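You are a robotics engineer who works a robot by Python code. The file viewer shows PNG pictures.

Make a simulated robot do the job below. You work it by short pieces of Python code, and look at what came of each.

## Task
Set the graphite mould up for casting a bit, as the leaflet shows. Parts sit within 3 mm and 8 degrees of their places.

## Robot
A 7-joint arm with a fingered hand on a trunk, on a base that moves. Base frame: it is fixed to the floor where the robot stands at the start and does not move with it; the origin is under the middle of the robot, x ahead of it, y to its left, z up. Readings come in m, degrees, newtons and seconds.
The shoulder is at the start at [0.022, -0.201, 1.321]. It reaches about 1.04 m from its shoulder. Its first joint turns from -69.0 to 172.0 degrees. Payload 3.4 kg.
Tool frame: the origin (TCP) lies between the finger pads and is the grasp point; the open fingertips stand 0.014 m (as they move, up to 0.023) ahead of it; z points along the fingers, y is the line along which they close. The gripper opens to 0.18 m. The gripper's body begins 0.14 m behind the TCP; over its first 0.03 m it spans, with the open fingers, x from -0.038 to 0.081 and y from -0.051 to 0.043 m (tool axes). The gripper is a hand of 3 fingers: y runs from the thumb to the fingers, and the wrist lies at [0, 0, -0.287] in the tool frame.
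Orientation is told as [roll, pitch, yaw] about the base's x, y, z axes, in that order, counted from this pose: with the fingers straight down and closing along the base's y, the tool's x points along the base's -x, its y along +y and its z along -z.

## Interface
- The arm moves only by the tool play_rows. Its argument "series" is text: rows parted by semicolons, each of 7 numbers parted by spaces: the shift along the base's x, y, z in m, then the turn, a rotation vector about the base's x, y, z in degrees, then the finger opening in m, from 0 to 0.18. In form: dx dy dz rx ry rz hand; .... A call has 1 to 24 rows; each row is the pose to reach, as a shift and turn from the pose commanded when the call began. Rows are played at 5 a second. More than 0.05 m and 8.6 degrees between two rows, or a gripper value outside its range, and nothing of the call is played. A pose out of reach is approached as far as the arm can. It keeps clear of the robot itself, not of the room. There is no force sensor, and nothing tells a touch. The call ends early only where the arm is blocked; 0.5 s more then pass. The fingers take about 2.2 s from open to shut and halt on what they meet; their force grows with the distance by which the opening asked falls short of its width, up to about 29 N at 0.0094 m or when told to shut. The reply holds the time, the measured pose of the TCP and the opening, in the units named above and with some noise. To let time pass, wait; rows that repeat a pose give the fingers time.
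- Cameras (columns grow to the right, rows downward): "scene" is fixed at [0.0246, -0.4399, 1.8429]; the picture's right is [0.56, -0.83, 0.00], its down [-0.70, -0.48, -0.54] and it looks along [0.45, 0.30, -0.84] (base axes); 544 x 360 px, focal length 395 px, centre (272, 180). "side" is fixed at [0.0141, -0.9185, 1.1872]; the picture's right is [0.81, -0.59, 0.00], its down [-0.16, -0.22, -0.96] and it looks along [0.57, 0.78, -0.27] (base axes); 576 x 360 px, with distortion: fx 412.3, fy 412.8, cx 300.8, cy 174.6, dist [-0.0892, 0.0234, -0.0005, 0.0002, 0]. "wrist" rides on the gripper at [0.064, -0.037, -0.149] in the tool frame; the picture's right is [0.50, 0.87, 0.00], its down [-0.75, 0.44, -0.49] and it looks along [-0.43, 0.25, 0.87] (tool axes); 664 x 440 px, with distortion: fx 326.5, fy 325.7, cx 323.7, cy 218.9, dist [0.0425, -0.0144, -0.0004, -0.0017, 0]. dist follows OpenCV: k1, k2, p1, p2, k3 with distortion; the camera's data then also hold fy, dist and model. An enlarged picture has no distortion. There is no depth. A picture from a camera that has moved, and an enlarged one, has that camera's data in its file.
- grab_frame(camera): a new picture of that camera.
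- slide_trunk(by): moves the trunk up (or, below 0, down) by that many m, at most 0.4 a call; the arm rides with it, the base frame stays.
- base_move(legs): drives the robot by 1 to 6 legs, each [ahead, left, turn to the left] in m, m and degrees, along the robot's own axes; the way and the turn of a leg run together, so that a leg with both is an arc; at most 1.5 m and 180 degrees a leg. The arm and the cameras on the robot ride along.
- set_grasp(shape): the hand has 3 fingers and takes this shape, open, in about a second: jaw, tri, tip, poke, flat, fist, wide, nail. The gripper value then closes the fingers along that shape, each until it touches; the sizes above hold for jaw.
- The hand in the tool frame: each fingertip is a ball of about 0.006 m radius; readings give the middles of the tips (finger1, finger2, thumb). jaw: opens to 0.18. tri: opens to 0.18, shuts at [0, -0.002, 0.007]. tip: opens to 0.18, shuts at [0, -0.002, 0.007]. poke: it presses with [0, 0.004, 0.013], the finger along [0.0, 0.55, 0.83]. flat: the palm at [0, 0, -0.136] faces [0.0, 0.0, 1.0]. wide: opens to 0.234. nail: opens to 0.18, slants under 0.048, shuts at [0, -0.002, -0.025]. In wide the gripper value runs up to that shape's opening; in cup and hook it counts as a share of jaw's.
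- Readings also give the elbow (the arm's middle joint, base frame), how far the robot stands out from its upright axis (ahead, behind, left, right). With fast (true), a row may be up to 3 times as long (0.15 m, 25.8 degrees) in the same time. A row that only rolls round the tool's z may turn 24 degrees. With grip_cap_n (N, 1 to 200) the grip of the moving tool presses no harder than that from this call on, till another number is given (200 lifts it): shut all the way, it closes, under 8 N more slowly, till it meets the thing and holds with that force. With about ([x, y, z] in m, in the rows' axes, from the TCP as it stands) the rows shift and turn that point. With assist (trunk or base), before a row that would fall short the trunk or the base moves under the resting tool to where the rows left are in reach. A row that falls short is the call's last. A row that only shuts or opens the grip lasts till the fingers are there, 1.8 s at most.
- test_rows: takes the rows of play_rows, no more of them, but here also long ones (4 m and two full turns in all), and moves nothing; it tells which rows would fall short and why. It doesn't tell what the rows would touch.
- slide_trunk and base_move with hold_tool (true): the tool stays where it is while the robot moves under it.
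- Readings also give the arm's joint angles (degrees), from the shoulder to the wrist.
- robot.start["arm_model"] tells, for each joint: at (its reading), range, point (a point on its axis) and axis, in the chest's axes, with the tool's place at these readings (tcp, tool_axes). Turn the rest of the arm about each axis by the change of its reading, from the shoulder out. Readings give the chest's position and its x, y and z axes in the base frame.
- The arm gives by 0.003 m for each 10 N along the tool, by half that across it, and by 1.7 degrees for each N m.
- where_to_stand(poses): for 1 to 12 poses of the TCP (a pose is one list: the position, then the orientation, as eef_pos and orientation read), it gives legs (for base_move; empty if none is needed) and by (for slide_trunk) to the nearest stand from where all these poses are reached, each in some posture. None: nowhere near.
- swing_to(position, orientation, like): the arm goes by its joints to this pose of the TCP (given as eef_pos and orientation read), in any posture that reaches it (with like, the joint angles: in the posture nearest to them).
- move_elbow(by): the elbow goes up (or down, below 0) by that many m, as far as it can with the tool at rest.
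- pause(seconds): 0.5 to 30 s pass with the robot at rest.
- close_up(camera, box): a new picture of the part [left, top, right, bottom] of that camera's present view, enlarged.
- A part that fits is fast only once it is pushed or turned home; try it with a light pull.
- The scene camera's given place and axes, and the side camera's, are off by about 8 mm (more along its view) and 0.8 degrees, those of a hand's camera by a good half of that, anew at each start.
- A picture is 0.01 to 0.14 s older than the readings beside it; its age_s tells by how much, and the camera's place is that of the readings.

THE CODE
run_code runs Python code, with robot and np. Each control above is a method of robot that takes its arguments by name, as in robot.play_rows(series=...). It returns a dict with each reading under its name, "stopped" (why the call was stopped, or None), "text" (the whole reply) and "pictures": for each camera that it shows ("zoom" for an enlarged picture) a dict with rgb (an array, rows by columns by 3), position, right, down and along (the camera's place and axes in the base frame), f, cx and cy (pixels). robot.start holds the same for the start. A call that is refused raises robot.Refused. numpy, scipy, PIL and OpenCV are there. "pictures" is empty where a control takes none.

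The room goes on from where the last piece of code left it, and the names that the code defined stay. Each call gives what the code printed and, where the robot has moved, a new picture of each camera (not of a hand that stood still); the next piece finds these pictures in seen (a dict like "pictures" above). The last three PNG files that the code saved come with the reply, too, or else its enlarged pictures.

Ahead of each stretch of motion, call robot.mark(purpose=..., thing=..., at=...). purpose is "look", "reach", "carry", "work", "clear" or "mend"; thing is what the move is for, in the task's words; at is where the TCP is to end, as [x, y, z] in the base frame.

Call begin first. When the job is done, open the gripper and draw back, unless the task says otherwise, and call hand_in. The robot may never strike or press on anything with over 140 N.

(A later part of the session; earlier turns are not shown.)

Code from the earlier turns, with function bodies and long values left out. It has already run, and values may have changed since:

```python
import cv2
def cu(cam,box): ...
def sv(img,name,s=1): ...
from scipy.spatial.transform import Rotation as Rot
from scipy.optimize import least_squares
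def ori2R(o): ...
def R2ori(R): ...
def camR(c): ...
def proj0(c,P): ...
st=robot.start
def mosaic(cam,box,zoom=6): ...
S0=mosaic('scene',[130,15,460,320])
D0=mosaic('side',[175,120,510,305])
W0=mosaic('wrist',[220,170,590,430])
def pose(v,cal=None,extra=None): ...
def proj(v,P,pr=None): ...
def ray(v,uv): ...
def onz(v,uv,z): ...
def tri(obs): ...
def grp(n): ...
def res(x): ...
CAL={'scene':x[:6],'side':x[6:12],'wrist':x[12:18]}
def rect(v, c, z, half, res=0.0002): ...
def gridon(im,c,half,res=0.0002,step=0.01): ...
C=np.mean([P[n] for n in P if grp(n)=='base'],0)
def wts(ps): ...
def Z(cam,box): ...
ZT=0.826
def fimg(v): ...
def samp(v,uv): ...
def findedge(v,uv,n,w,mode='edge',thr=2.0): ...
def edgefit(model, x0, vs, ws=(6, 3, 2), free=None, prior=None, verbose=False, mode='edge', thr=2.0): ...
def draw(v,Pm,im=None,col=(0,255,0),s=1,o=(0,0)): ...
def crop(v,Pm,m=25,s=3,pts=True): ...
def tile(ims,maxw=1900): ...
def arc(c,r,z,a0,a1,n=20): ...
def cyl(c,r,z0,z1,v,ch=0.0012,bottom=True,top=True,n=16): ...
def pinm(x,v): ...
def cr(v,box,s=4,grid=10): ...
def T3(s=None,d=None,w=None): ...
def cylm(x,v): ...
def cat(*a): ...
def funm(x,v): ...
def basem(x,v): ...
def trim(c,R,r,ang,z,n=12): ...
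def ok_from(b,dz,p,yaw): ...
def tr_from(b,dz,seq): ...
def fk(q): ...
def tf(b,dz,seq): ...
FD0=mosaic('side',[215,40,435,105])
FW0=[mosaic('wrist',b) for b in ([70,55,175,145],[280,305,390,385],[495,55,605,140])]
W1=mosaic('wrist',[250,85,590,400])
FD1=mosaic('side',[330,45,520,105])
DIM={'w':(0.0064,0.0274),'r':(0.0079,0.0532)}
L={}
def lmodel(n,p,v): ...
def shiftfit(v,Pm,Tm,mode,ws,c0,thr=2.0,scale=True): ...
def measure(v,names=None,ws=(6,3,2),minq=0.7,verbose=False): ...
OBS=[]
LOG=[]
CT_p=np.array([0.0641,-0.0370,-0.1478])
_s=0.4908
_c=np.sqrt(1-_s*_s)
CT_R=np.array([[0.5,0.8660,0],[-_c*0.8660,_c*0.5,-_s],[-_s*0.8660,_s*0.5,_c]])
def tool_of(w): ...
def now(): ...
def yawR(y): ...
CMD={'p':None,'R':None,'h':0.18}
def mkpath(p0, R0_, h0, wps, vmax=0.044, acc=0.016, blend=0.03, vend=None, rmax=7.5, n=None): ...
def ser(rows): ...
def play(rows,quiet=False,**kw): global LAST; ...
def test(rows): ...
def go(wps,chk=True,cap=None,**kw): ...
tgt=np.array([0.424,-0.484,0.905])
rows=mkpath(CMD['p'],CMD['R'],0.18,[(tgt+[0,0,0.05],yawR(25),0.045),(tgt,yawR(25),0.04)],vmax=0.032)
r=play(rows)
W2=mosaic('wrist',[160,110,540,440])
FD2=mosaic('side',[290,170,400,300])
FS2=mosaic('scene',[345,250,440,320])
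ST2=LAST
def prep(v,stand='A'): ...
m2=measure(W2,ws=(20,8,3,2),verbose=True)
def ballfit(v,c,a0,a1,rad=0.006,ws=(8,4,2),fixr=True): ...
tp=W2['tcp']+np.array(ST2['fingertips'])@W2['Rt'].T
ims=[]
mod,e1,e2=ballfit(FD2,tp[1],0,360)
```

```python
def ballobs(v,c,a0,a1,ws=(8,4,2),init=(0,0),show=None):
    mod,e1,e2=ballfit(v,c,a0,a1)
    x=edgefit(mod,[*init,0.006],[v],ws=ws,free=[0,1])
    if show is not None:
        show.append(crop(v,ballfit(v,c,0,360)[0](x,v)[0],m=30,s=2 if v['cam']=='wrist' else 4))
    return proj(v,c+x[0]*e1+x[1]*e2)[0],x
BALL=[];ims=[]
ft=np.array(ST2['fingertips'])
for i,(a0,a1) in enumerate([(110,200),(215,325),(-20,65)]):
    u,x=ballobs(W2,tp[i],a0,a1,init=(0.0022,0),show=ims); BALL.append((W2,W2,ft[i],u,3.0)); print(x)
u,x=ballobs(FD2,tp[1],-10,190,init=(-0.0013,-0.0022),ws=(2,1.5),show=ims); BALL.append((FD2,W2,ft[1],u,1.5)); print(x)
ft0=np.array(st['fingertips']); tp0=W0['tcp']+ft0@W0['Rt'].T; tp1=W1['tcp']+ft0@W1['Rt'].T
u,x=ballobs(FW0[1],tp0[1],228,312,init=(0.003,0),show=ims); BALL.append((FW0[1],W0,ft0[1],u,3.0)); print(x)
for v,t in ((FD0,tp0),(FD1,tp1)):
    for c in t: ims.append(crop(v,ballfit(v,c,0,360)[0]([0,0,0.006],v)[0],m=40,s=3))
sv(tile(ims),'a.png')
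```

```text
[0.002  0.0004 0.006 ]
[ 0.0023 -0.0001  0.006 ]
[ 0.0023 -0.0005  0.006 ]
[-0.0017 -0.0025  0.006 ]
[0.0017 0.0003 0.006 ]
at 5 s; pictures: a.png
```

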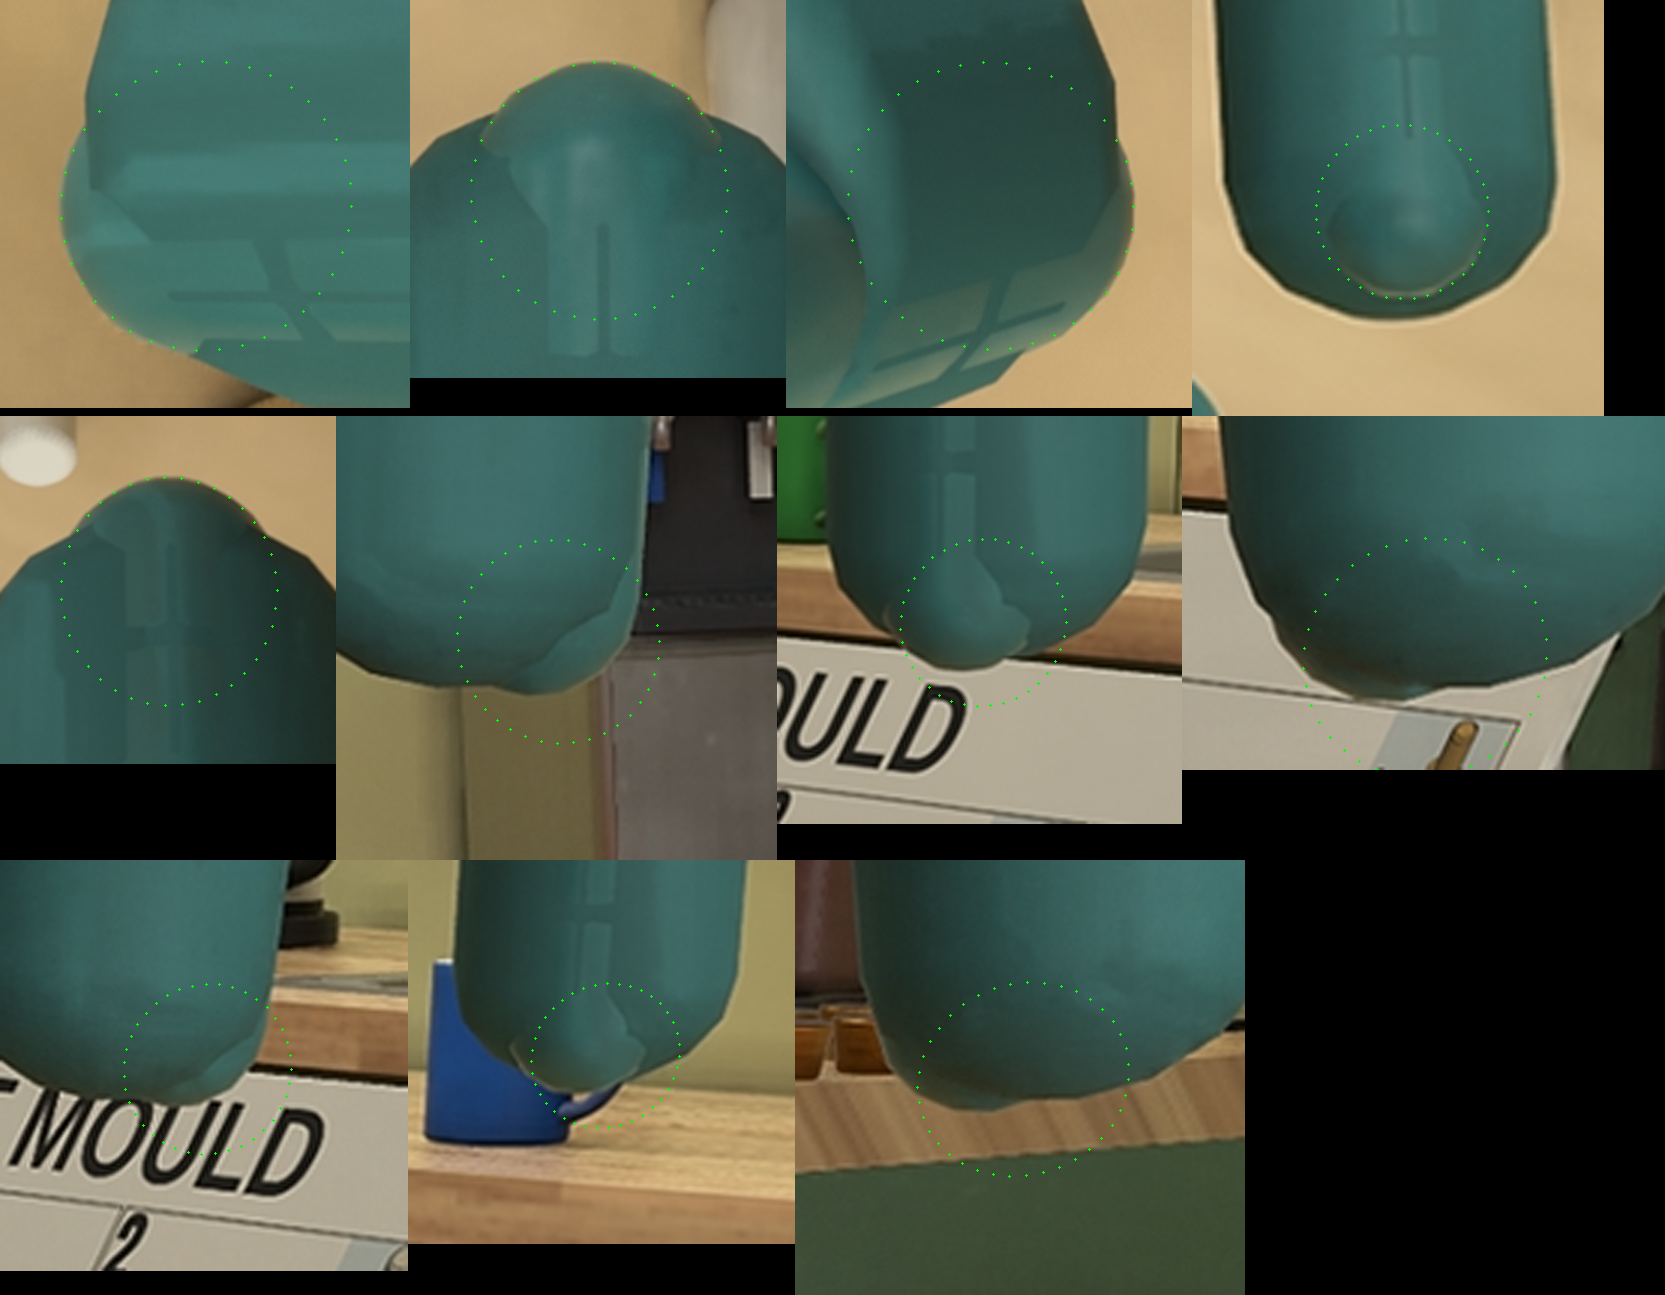

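```python
ims=[]
for v,t,w in ((FD0,tp0,W0),(FD1,tp1,W1)):
    for i,(a0,a1) in enumerate([(15,100),(40,140),(80,160)]):
        u,x=ballobs(v,t[i],a0,a1,init=(-0.0016,-0.0033),ws=(3,2),show=ims); print(x); BALL.append((v,w,ft0[i],u,1.5))
sv(tile(ims),'a.png')
OBS=[(v,m) for v,m in OBS if v is not W1]+[(W1,measure(W1,ws=(12,5,3,2),minq=0.65)),(W2,m2)]
print([len(m) for v,m in OBS])
from scipy.sparse import lil_matrix
def BA(verbose=True,spos=0.0002,srot=0.0004):
    global ZT
    names=list(L); wv=[v for v,m in OBS if v['cam']=='wrist']; idx={id(v):i for i,v in enumerate(wv)}; nw=len(wv)
    stands=sorted({v['stand'] for v in wv}-{'A'})
    def unpack(x):
        cal={'scene':x[:6],'side':x[6:12],'wrist':x[12:18]}; zt,zb,ztr=x[18:21]
        k=21; adj=x[k:k+6*nw].reshape(-1,6).copy(); k+=6*nw
        so=dict(zip(stands,x[k:k+3*len(stands)].reshape(-1,3))); k+=3*len(stands)
        raw=adj.copy()
        for i,v in enumerate(wv):
            if v['stand'] in so: s_=so[v['stand']]; adj[i]+=[s_[0],s_[1],0,0,0,s_[2]]
        xy=x[k:].reshape(-1,2); Q={}
        for i,n in enumerate(names):
            g=grp(n); Q[n]=np.r_[xy[i],zb if g=='base' else ztr if g=='tray' else zt+DIM[g][1]/2]
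        return cal,adj,raw,so,Q
    def f(x,parts=False):
        cal,adj,raw,so,Q=unpack(x); r=[]
        for v,m in OBS:
            if not m: r.append(np.zeros(0)); continue
            pr=pose(v,cal,adj[idx[id(v)]] if id(v) in idx else None); ns=list(m)
            sg=np.array([{'base':0.25,'tray':0.8}.get(grp(n),0.5) for n in ns])[:,None]*v.get('ws',1)
            r.append(((proj(v,np.array([Q[n] for n in ns]),pr)-np.array([m[n] for n in ns]))/sg).ravel())
        rb=[]
        for v,w,pt,u,sg in BALL:
            e=adj[idx[id(w)]]; X=w['tcp']+e[:3]+Rot.from_rotvec(e[3:]).as_matrix()@(w['Rt']@pt)
            if v['cam']=='wrist': rb.append((proj(v,w['tcp']+w['Rt']@pt,pose(v,cal,np.zeros(6)))[0]-u)/sg)
            else: rb.append((proj(v,X,pose(v,cal))[0]-u)/sg)
        r.append(np.concatenate(rb))
        if parts: return r
        for k,s in (('scene',1),('side',1),('wrist',.55)): r.append(cal[k]/(s*np.array([.004,.004,.007,.008,.008,.008])))
        r.append((raw/np.array([spos]*3+[srot]*3)).ravel())
        for s_ in so.values(): r.append(s_/np.array([.002,.002,.004]))
        return np.concatenate(r)
    x0=np.r_[CAL['scene'],CAL['side'],CAL['wrist'],ZT,L['a1'][2],L['tA1'][2],np.zeros(6*nw+3*len(stands)),np.array([L[n][:2] for n in names]).ravel()]
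    s=least_squares(f,x0,x_scale='jac',loss='soft_l1',f_scale=2,max_nfev=30)
    cal,adj,raw,so,Q=unpack(s.x); CAL.update({k:v.copy() for k,v in cal.items()}); L.update(Q); ZT=s.x[18]
    for v,e in zip(wv,adj): v['adj']=e
    if verbose:
        print('rms',[round(float(np.sqrt(np.mean(q**2))),2) for q in f(s.x,True) if len(q)])
        for k in CAL: print(k,CAL[k][:3]*1000,np.degrees(CAL[k][3:]))
        for e in raw: print('adj',(e[:3]*1000).round(2),np.degrees(e[3:]).round(3))
        print(so,'z',s.x[18:21]); print('C',np.mean([L[n] for n in L if grp(n)=='base'],0))
        cov=np.linalg.inv(s.jac.T@s.jac); print('sd wrist',np.sqrt(np.diag(cov))[12:21]*1000,'a1',np.sqrt(np.diag(cov))[len(s.x)-2*len(names)+2*names.index('a1'):][:2]*1000)
    return s
s=BA(); print(L['w9'])
```

```text
[-0.0017 -0.0029  0.006 ]
[-0.0014 -0.0025  0.006 ]
[-0.0017 -0.0036  0.006 ]
[-0.0021 -0.0034  0.006 ]
[-0.0015 -0.0024  0.006 ]
[-0.0024 -0.004   0.006 ]
[36, 33, 34, 19, 10]
rms [0.24, 0.44, 0.43, 0.51, 0.44, 1.29]
scene [-0.2605 -3.9496 -3.661 ] [-0.2582 -0.2525 -0.3659]
side [ 4.5731  1.0665 11.5087] [-0.1933 -0.3262  0.0889]
wrist [-3.9662 -0.944   1.3694] [ 0.0154 -0.0127 -0.0436]
adj [ 0.01 -0.01 -0.  ] [-0.024 -0.015 -0.   ]
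adj [-0.    0.05  0.17] [0.034 0.013 0.029]
adj [-0.02 -0.05 -0.17] [-0.027  0.001 -0.035]
{'0': array([ 0.0005, -0.0007, -0.0001])} z [0.8221 0.8736 0.8375]
C [0.5503 0.0534 0.8736]
sd wrist [0.2158 0.2174 0.3769 0.7033 0.9423 1.2991 0.435  0.4381 0.4447] a1 [0.9139 1.0029]
[ 0.4254 -0.4853  0.8358]
at 5 s; pictures: a.png
```

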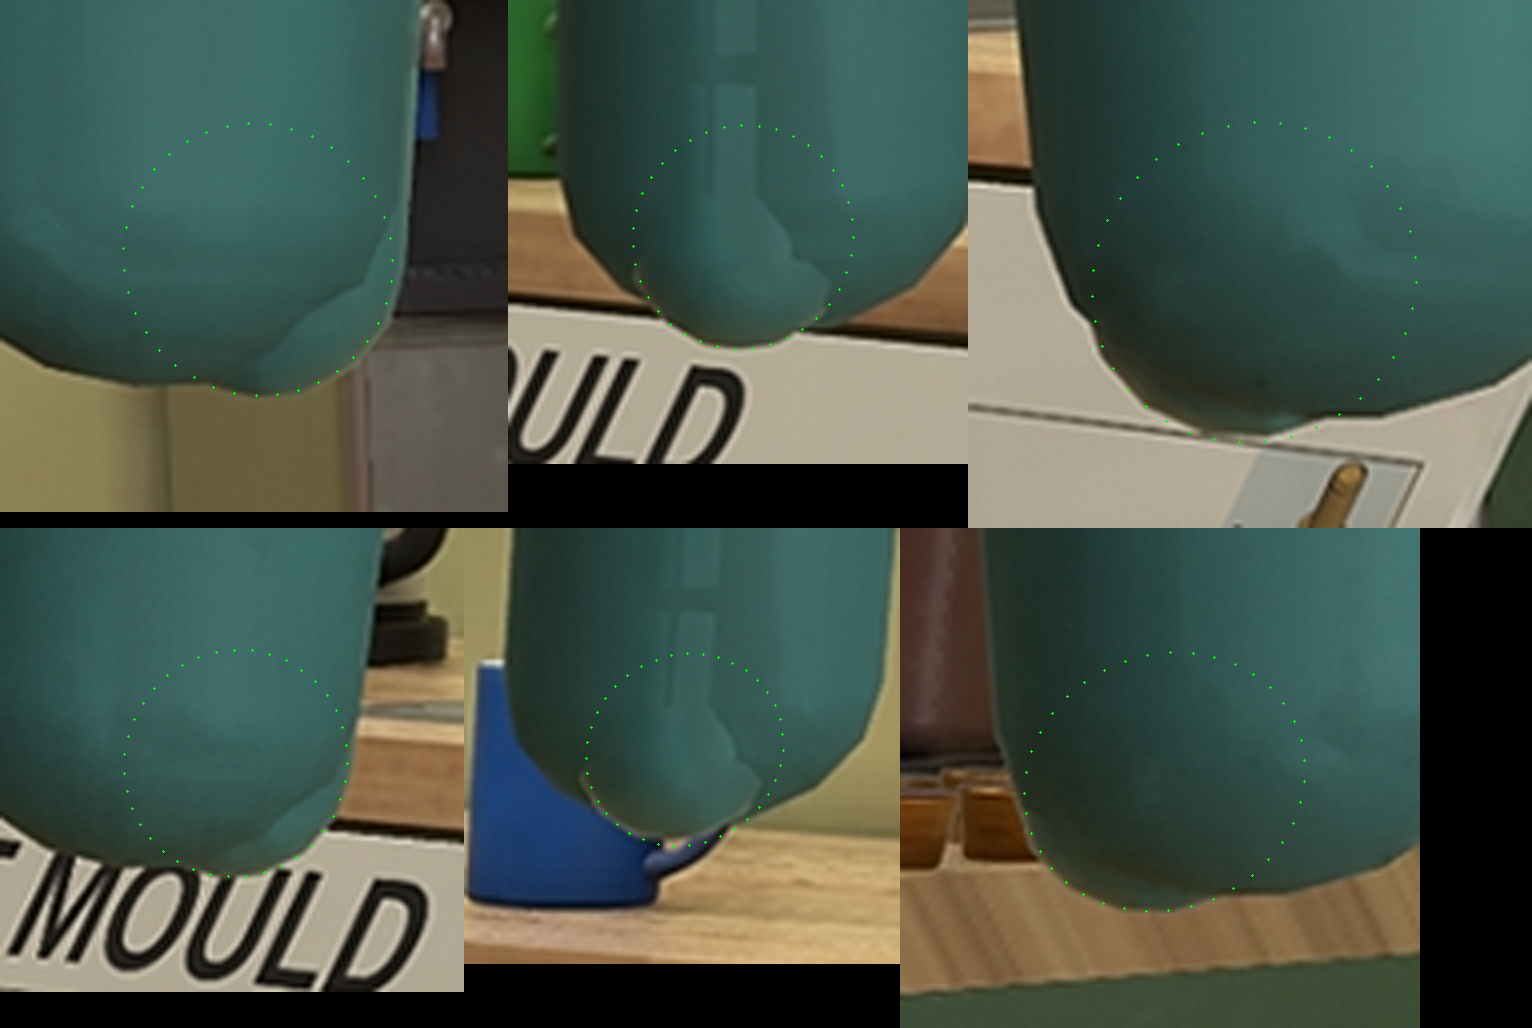

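```python
def corr(p,R):
    # command that brings the measured tool to (p,R), if the present error stays
    pm,Rm=now(); return np.array(p)+(CMD['p']-pm),(CMD['R']@Rm.T)@R
ZG=ZT+0.0274-0.005+0.007
g=np.r_[L['w9'][:2],ZG]; p,R=corr(g,yawR(25))
r=go([(p+[0,0,0.02],R,0.034),(p,R,0.03)],vmax=0.02,acc=0.01,blend=0.008)
pm,Rm=now(); print((pm-g)*1000,r['fingertips'])
v=Z('side',[320,250,380,300]); sv(v,'a.png',2)
v=prep(Z('wrist',[270,160,390,260])); sv(v,'b.png',1.5)
```

```text
t 6.4 rows 5 tcp [ 0.4261 -0.4839  0.8525] ori [-0.02 -0.16 24.97] err mm [-0.8  2.5  2.5] w 0.0305 q [48.3, 101.8, -88.1, 133.3, 66.0, -56.5, -75.8] chest z 1.3188
[0.6345 1.4709 0.9662] [[0.0179, 0.0113, 0.0065], [-0.0186, 0.0113, 0.0073], [0.0, -0.0215, 0.0071]]
at 6 s; pictures: scene, wrist, side, a.png, b.png
```

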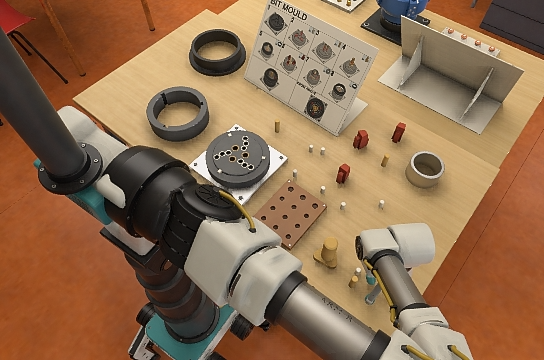

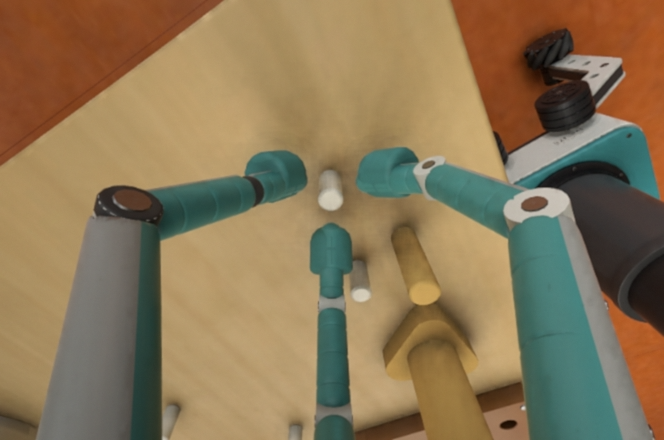

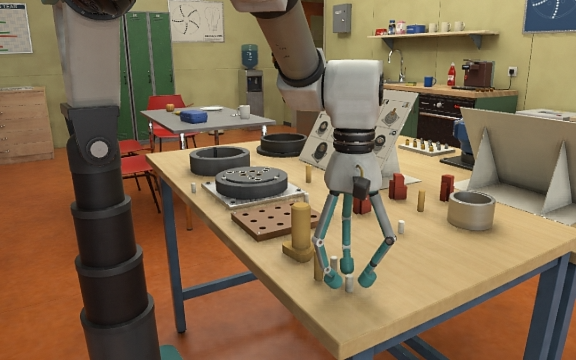

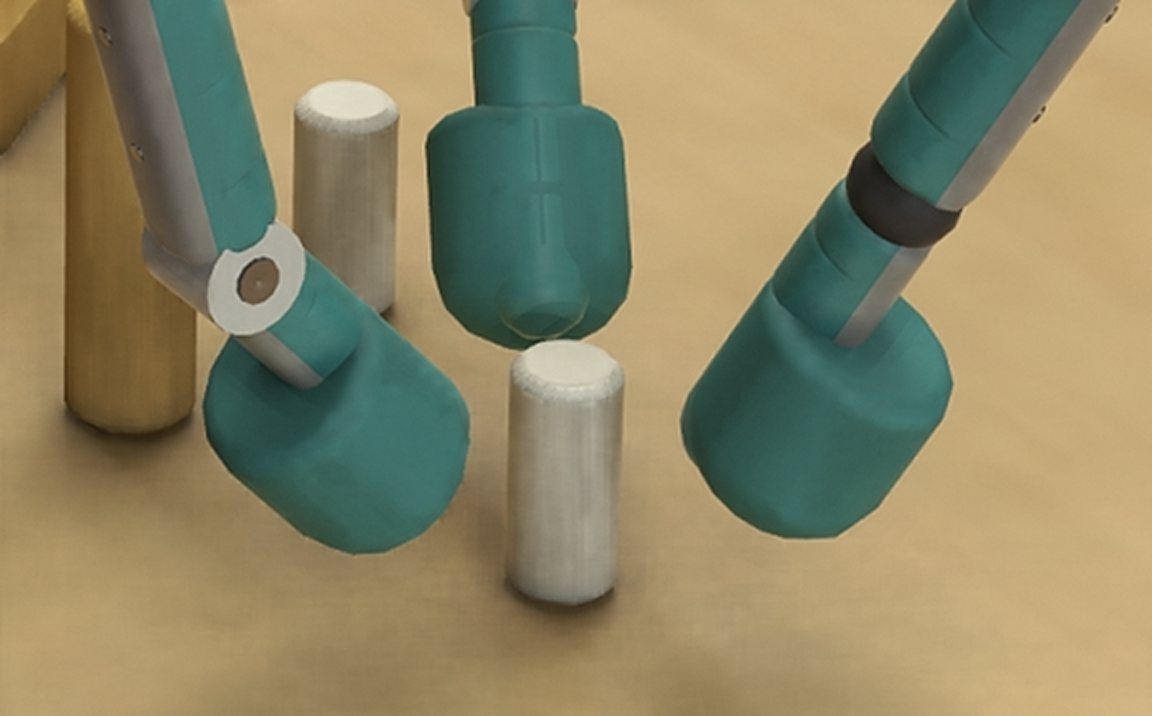

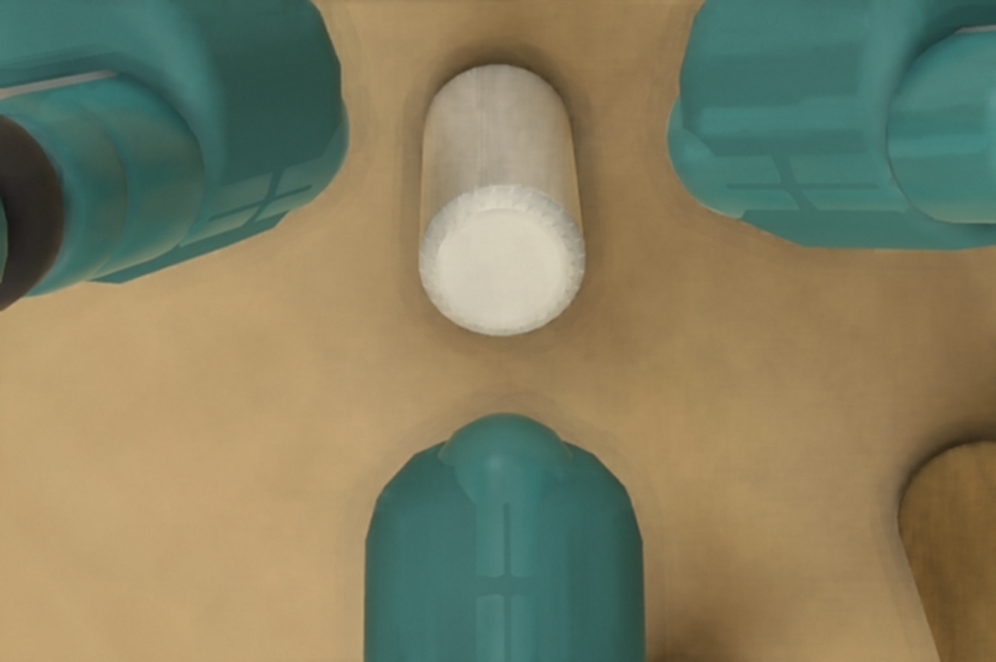

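```python
def wv(box,stand='A'):
    v=prep(mosaic('wrist',box),stand); v['sig']=1.6; v['ws']=1.5; return v
W3=wv([280,160,450,315]); m3=measure(W3,ws=(14,6,3,2),verbose=True)
print(LAST['eef_pos'],W3['tcp'])
D3=mosaic('side',[310,240,400,300]); S3=None
ft=np.array(LAST['fingertips']); tp=W3['tcp']+ft@W3['Rt'].T; ims=[]
for i,(a0,a1) in enumerate([(110,200),(215,325),(-20,65)]):
    u,x=ballobs(W3,tp[i],a0,a1,show=ims); print(x*1000)
u,x=ballobs(D3,tp[1],-10,190,ws=(3,2,1.5),show=ims); print(x*1000)
sv(tile(ims),'a.png')
```

```text
w8 [-3.6902  3.5668] 0.67 0.014
w9 [-1.7032  4.5537] 0.75 0.007
r3 [-3.4068  5.0928] 0.94 0.009
[0.4273, -0.4838, 0.8522] [ 0.4261 -0.4839  0.8525]
[-0.5938 -0.284   6.    ]
[-0.376  -0.3049  6.    ]
[0.3962 0.3058 6.    ]
[ 0.3814 -0.2811  6.    ]
at 6 s; pictures: a.png
```

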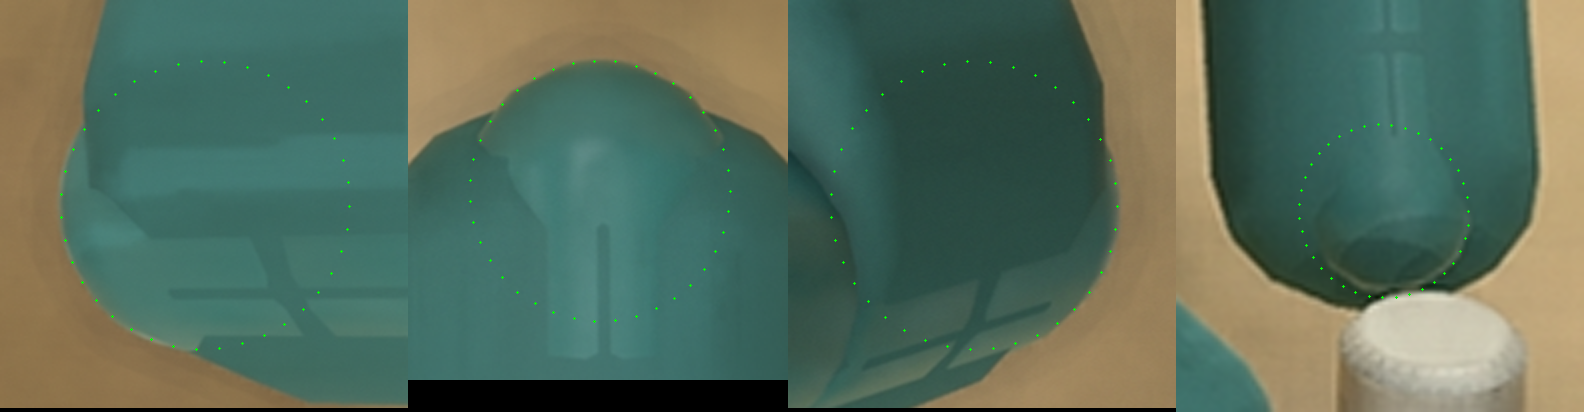

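```python
def locate(v,m,sp=0.0007,sz=0.0005,sr=0.0006):
    ns=list(m); Q=np.array([L[n] for n in ns]); U=np.array([m[n] for n in ns])
    sg=np.array([{'base':0.25,'tray':0.8}.get(grp(n),0.5) for n in ns])[:,None]*v.get('ws',1)
    f=lambda e: np.r_[((proj(v,Q,pose(v,None,e))-U)/sg).ravel(),e/np.array([sp,sp,sz,sr,sr,sr])]
    s=least_squares(f,np.zeros(6),x_scale='jac',loss='soft_l1',f_scale=2); v['adj']=s.x
    return s.x,np.sqrt(np.mean(s.fun[:-6]**2))
e,rms=locate(W3,m3); print(e*1000,rms)
OBS.append((W3,m3))
true=W3['tcp']+e[:3]; d=g-true; print(d*1000)
p=CMD['p']+d
robot.mark(purpose='reach',thing='first white plug',at=list(map(float,g)))
r=play([(p,CMD['R'],0.024),(p,CMD['R'],0.0)],grip_cap_n=10); print(r['fingertips'],(now()[0]-g)*1000)
v=Z('side',[320,250,380,300]); sv(v,'a.png',2)
v=prep(Z('wrist',[270,160,390,260])); sv(v,'b.png',1.5)
```

```text
[-0.441  -0.2824 -0.0352 -0.0756 -0.0809  0.3136] 0.7272718321340705
[-0.1935 -1.1884 -0.931 ]
t 8.0 rows 2 tcp [ 0.4264 -0.4847  0.8517] ori [ 0.07 -0.2  24.91] err mm [-0.3  2.9  2.6] w 0.0102 q [48.3, 101.9, -88.1, 133.1, 66.1, -56.3, -76.1] chest z 1.3188
[[0.0093, 0.0059, 0.0062], [-0.0092, 0.0059, 0.0071], [-0.0003, -0.009, 0.0058]] [0.9126 0.6825 0.1761]
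at 8 s; pictures: scene, wrist, side, a.png, b.png
```

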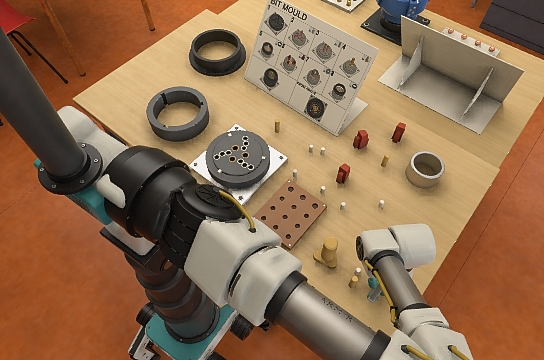

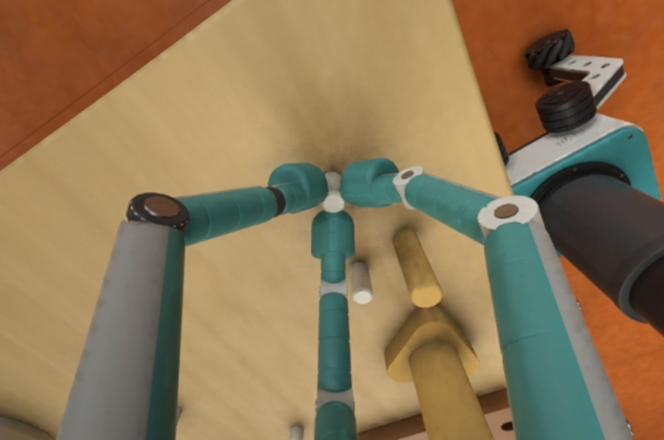

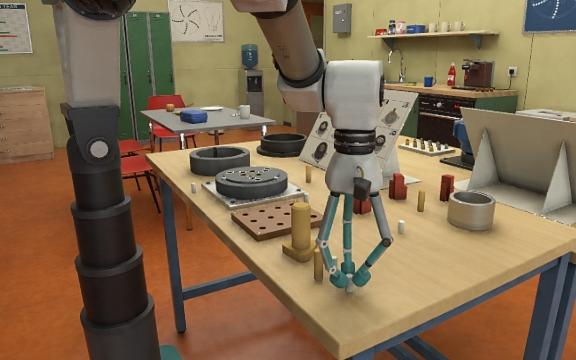

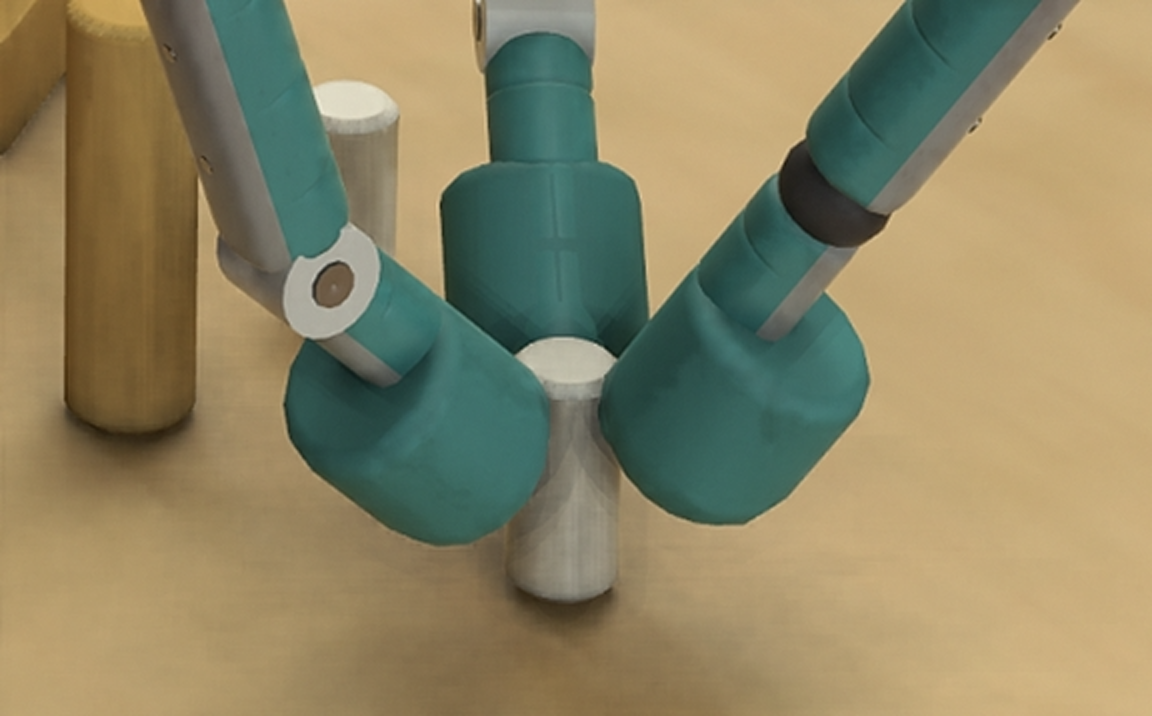

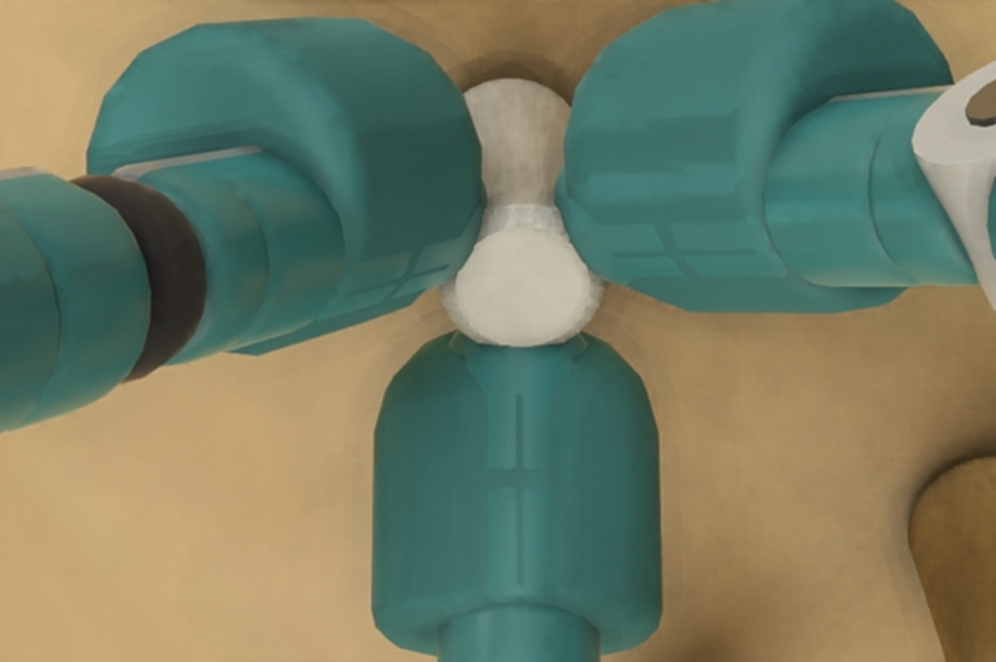

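```python
ZB=L['a1'][2]
h=L['a1']; p0=CMD['p'].copy()
robot.mark(purpose='carry',thing='white plug into its hole in the mould base',at=[float(h[0]),float(h[1]),float(ZB+0.019)])
hv=np.r_[h[:2],ZB+0.0296+0.010]
r=go([(p0+[0.002,0,0.055],yawR(25),0),((0.52,-0.43,0.965),None),((0.605,-0.22,0.97),None),(hv+[0.002,-0.01,0.045],yawR(0)),(hv,yawR(0),0)],blend=0.04,vend=0.012)
print(r['fingertips'])
v=Z('side',[220,140,300,200]); sv(v,'a.png',2)
v=prep(Z('wrist',[220,90,440,260])); sv(v,'b.png',1.5)
```

```text
t 12.6 rows 20 tcp [0.5784 0.0523 0.9164] ori [0.31 0.14 0.27] err mm [-0.7  1.3  3.3] w 0.0109 q [66.9, 20.9, -85.4, 118.4, 68.8, -96.6, 5.3] chest z 1.3203
[[0.009, 0.0045, 0.008], [-0.0091, 0.0052, 0.0073], [-0.0002, -0.0099, 0.0063]]
at 13 s; pictures: scene, wrist, side, a.png, b.png
```

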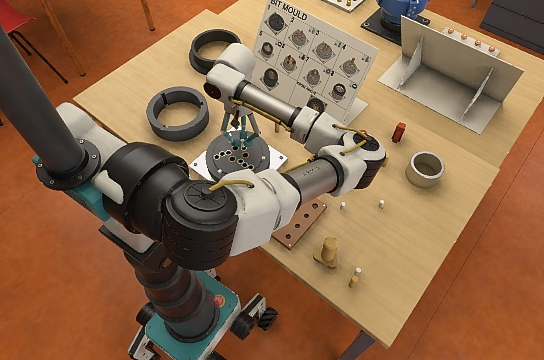

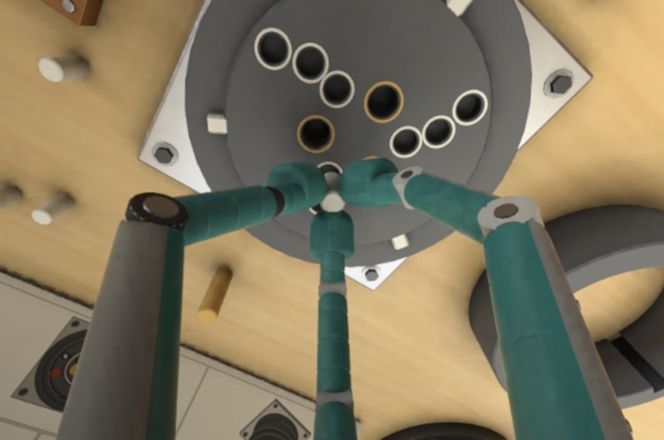

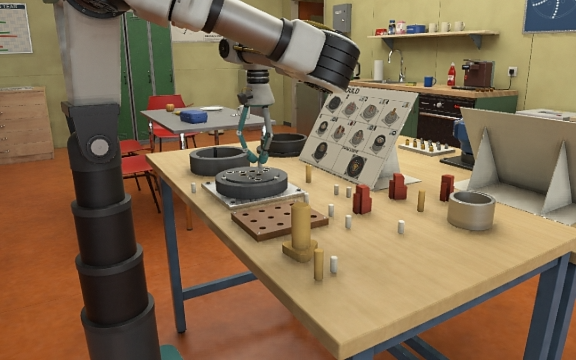

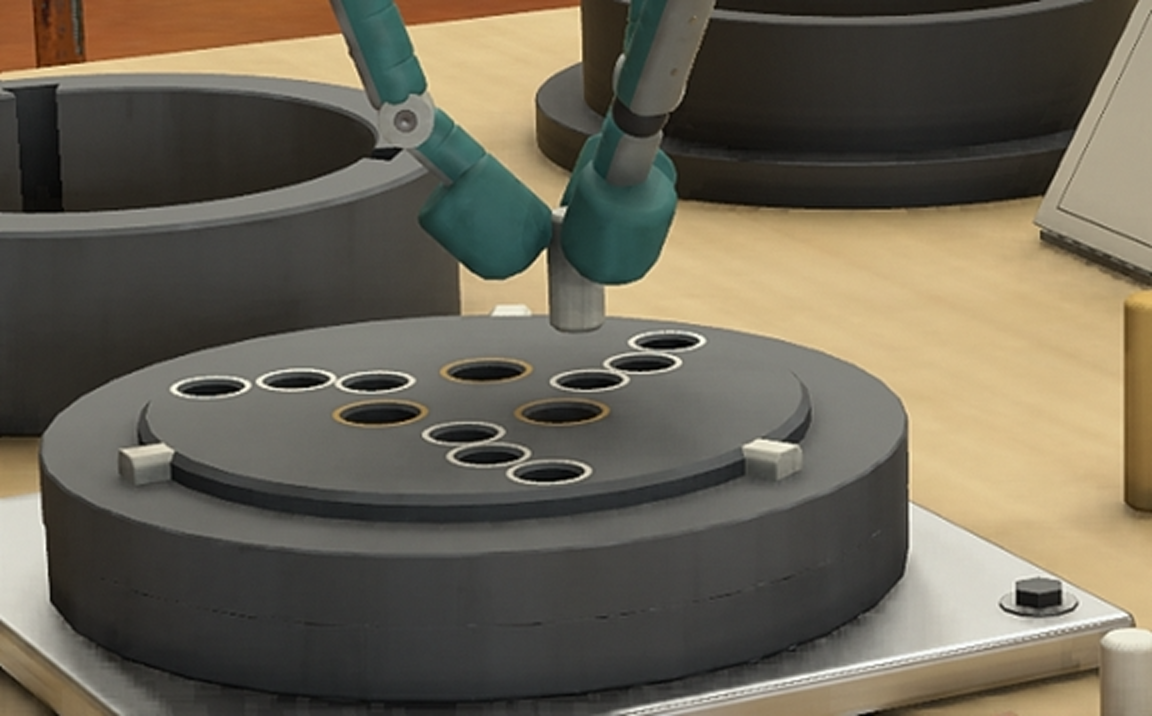

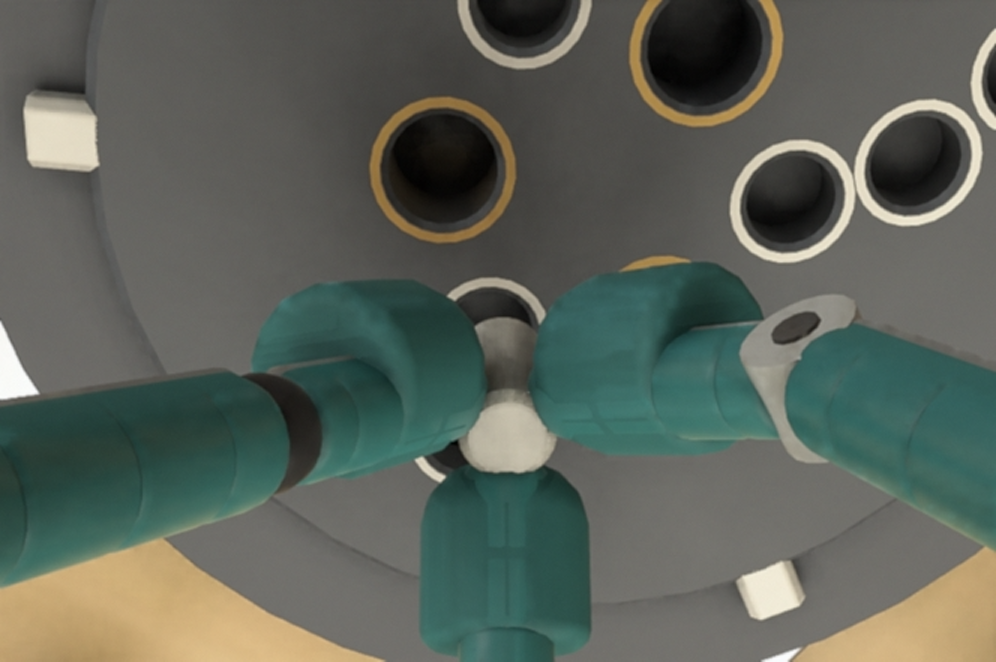

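```python
_lm=lmodel
def lmodel(n,p,v):
    if grp(n)=='base' and v.get('ws',1)>1: return arc(p,0.0109 if n[0]=='y' else 0.00935,p[2],0,2*np.pi*59/60,60),'down'
    return _lm(n,p,v)
GONE={'w9'}
def live(): return [n for n in L if n not in GONE]
W4=wv([20,20,500,330]); m4=measure(W4,live(),ws=(10,5,3,2),verbose=True)
D4=mosaic('side',[215,140,310,200]); S4=mosaic('scene',[195,110,285,170])
OBS.append((W4,m4))
ft=np.array(LAST['fingertips'])
s=BA()
sv(tile([cr(D4,[180,60,330,200],4,0),cr(S4,[190,110,360,280],4,0)]),'a.png')
```

```text
b1 [ 2.436  20.0718] 1.0 -0.009
b2 [ 1.7933 20.6078] 1.0 -0.009
b3 [ 0.7784 21.8197] 1.0 -0.008
c1 [-3.784  12.2962] 0.08 0.049
c2 [ 5.3328 23.6877] 1.0 -0.011
c3 [ 6.9832 24.5801] 1.0 -0.009
y2 [ 5.4159 20.9123] 1.0 -0.014
y3 [ 3.4541 22.3793] 1.0 -0.015
w2 [11.6988 12.6602] 0.97 0.006
w4 [7.7065 5.546 ] 0.33 -0.019
r1 [ 7.8144 12.7831] 0.89 0.005
rms [0.25, 0.46, 0.41, 0.62, 0.52, 0.49, 0.26, 1.3]
scene [ 0.0183 -2.9147 -4.9421] [-0.1485 -0.276  -0.2972]
side [ 3.6945  1.2797 11.1061] [-0.171  -0.2509  0.1073]
wrist [-3.8395 -1.062   1.3416] [-0.0303 -0.0502  0.0222]
adj [ 0.   -0.    0.02] [-0.011 -0.014 -0.   ]
adj [-0.02  0.01  0.3 ] [0.051 0.008 0.019]
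adj [ 0.23  0.17 -0.26] [-0.036  0.004 -0.041]
adj [-0.15 -0.08 -0.12] [-0.003 -0.001  0.006]
adj [-0.06 -0.09  0.07] [-0.01  -0.002  0.002]
{'0': array([ 0.0004, -0.0005, -0.0001])} z [0.8217 0.8733 0.8372]
C [0.5518 0.0549 0.8733]
sd wrist [0.1625 0.1968 0.341  0.4999 0.4953 0.5632 0.3056 0.3086 0.3221] a1 [0.3028 0.3034]
at 13 s; pictures: a.png
```

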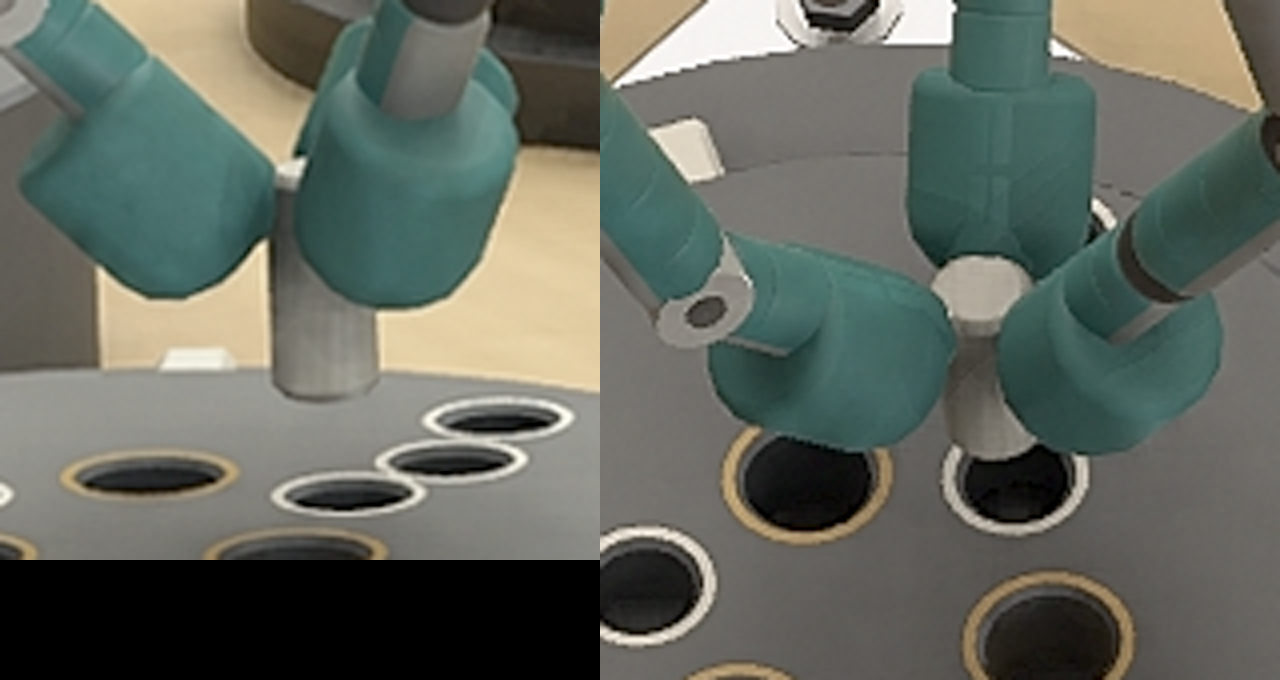

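```python
def tealmask(v,dil=2):
    im=fimg(v); t=((im[...,1]>im[...,0]*1.25+2)&(im[...,2]>im[...,0]*1.15+2)).astype(np.uint8)
    t=cv2.dilate(t,np.ones((2*dil+1,2*dil+1),np.uint8)); H,W=t.shape
    def mk(Pm,uv):
        i=np.clip(uv[:,1].round().astype(int),0,H-1); j=np.clip(uv[:,0].round().astype(int),0,W-1); return t[i,j]==0
    v['mask']=mk; return v
def tcyl(b,tilt,r,h,v,ch=0.002,n=20):
    # b: centre of the lower end; tilt: rotation vector (x,y)
    Q=Rot.from_rotvec([tilt[0],tilt[1],0]).as_matrix(); p=Q.T@(pose(v)[0]-b); d=p[:2]; a=np.arctan2(d[1],d[0]); hh=np.arccos(min(r/np.linalg.norm(d),1)); out=[]
    for sg in(1,-1):
        zz=np.linspace(1.2*ch,h-1.2*ch,n); out.append((np.c_[np.full(n,r*np.cos(a+sg*hh)),np.full(n,r*np.sin(a+sg*hh)),zz],np.tile([0,0,-sg*1.],(n,1))))
    el=np.arctan2(p[2]-h/2,np.linalg.norm(d)); k=ch*(1-np.sin(el)); k2=ch*(1-np.cos(el))
    out.append(arc([0,0],r-k,h-k2,a+np.pi-1.4,a+np.pi+1.4,n)); out.append(arc([0,0],r-k,k2,a-1.1,a+1.1,n))
    Pm,Tm=cat(*out); return Pm@Q.T+b,Tm@Q.T
def fitpin(vs,b0,kind='w',show=True,ws=(6,3,2)):
    r,h=DIM[kind]
    for v in vs: tealmask(v,4 if v['cam']=='wrist' else 2)
    mod=lambda x,v: tcyl(x[:3],x[3:5],r,h,v)
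    x=edgefit(mod,[*b0,0,0],vs,ws=ws,prior=lambda x:x[3:5]*10)
    ims=[]
    for v in vs:
        Pm=mod(x,v)[0]; Pm=Pm[v['mask'](Pm,proj(v,Pm))]
        if len(Pm): ims.append(crop(v,Pm,m=40 if v['cam']=='wrist' else 25,s=2 if v['cam']=='wrist' else 4))
    return x,ims
for n in [k for k in L if grp(k) in 'wr' and k in m4]+['w6','r3']:
    print(n,edgefit(pinm,[*L[n][:2],DIM[n[0]][0],ZT,ZT+DIM[n[0]][1]],[S0,D0,W0,W1]))
T=W4['tcp']+W4['adj'][:3]
x,ims=fitpin([W4,D4,S4],T-[0,0,0.0296]); print((x[:3]-T)*1000,np.degrees(x[3:]),(x[:3]-L['a1'])*1000)
sv(tile(ims+[gridon(rect(W4,L['c2'],L['c2'][2],0.0125,0.00005),C,0.0125,0.00005,0.001),gridon(rect(W4,L['b3'],L['c2'][2],0.0125,0.00005),C,0.0125,0.00005,0.001),gridon(rect(W4,L['y2'],L['c2'][2],0.0125,0.00005),C,0.0125,0.00005,0.001)]),'a.png')
```

```text
w2 [ 0.7221 -0.1064  0.0064  0.822   0.8493]
r1 [0.7295 0.0298 0.008  0.82   0.8754]
w6 [ 0.5972 -0.2924  0.0064  0.8215  0.8493]
r3 [ 0.4098 -0.4257  0.008   0.8216  0.8751]
[ -0.2753   0.3935 -30.2501] [-1.4755  0.7296] [-2.642   0.1636 12.987 ]
at 13 s; pictures: a.png
```

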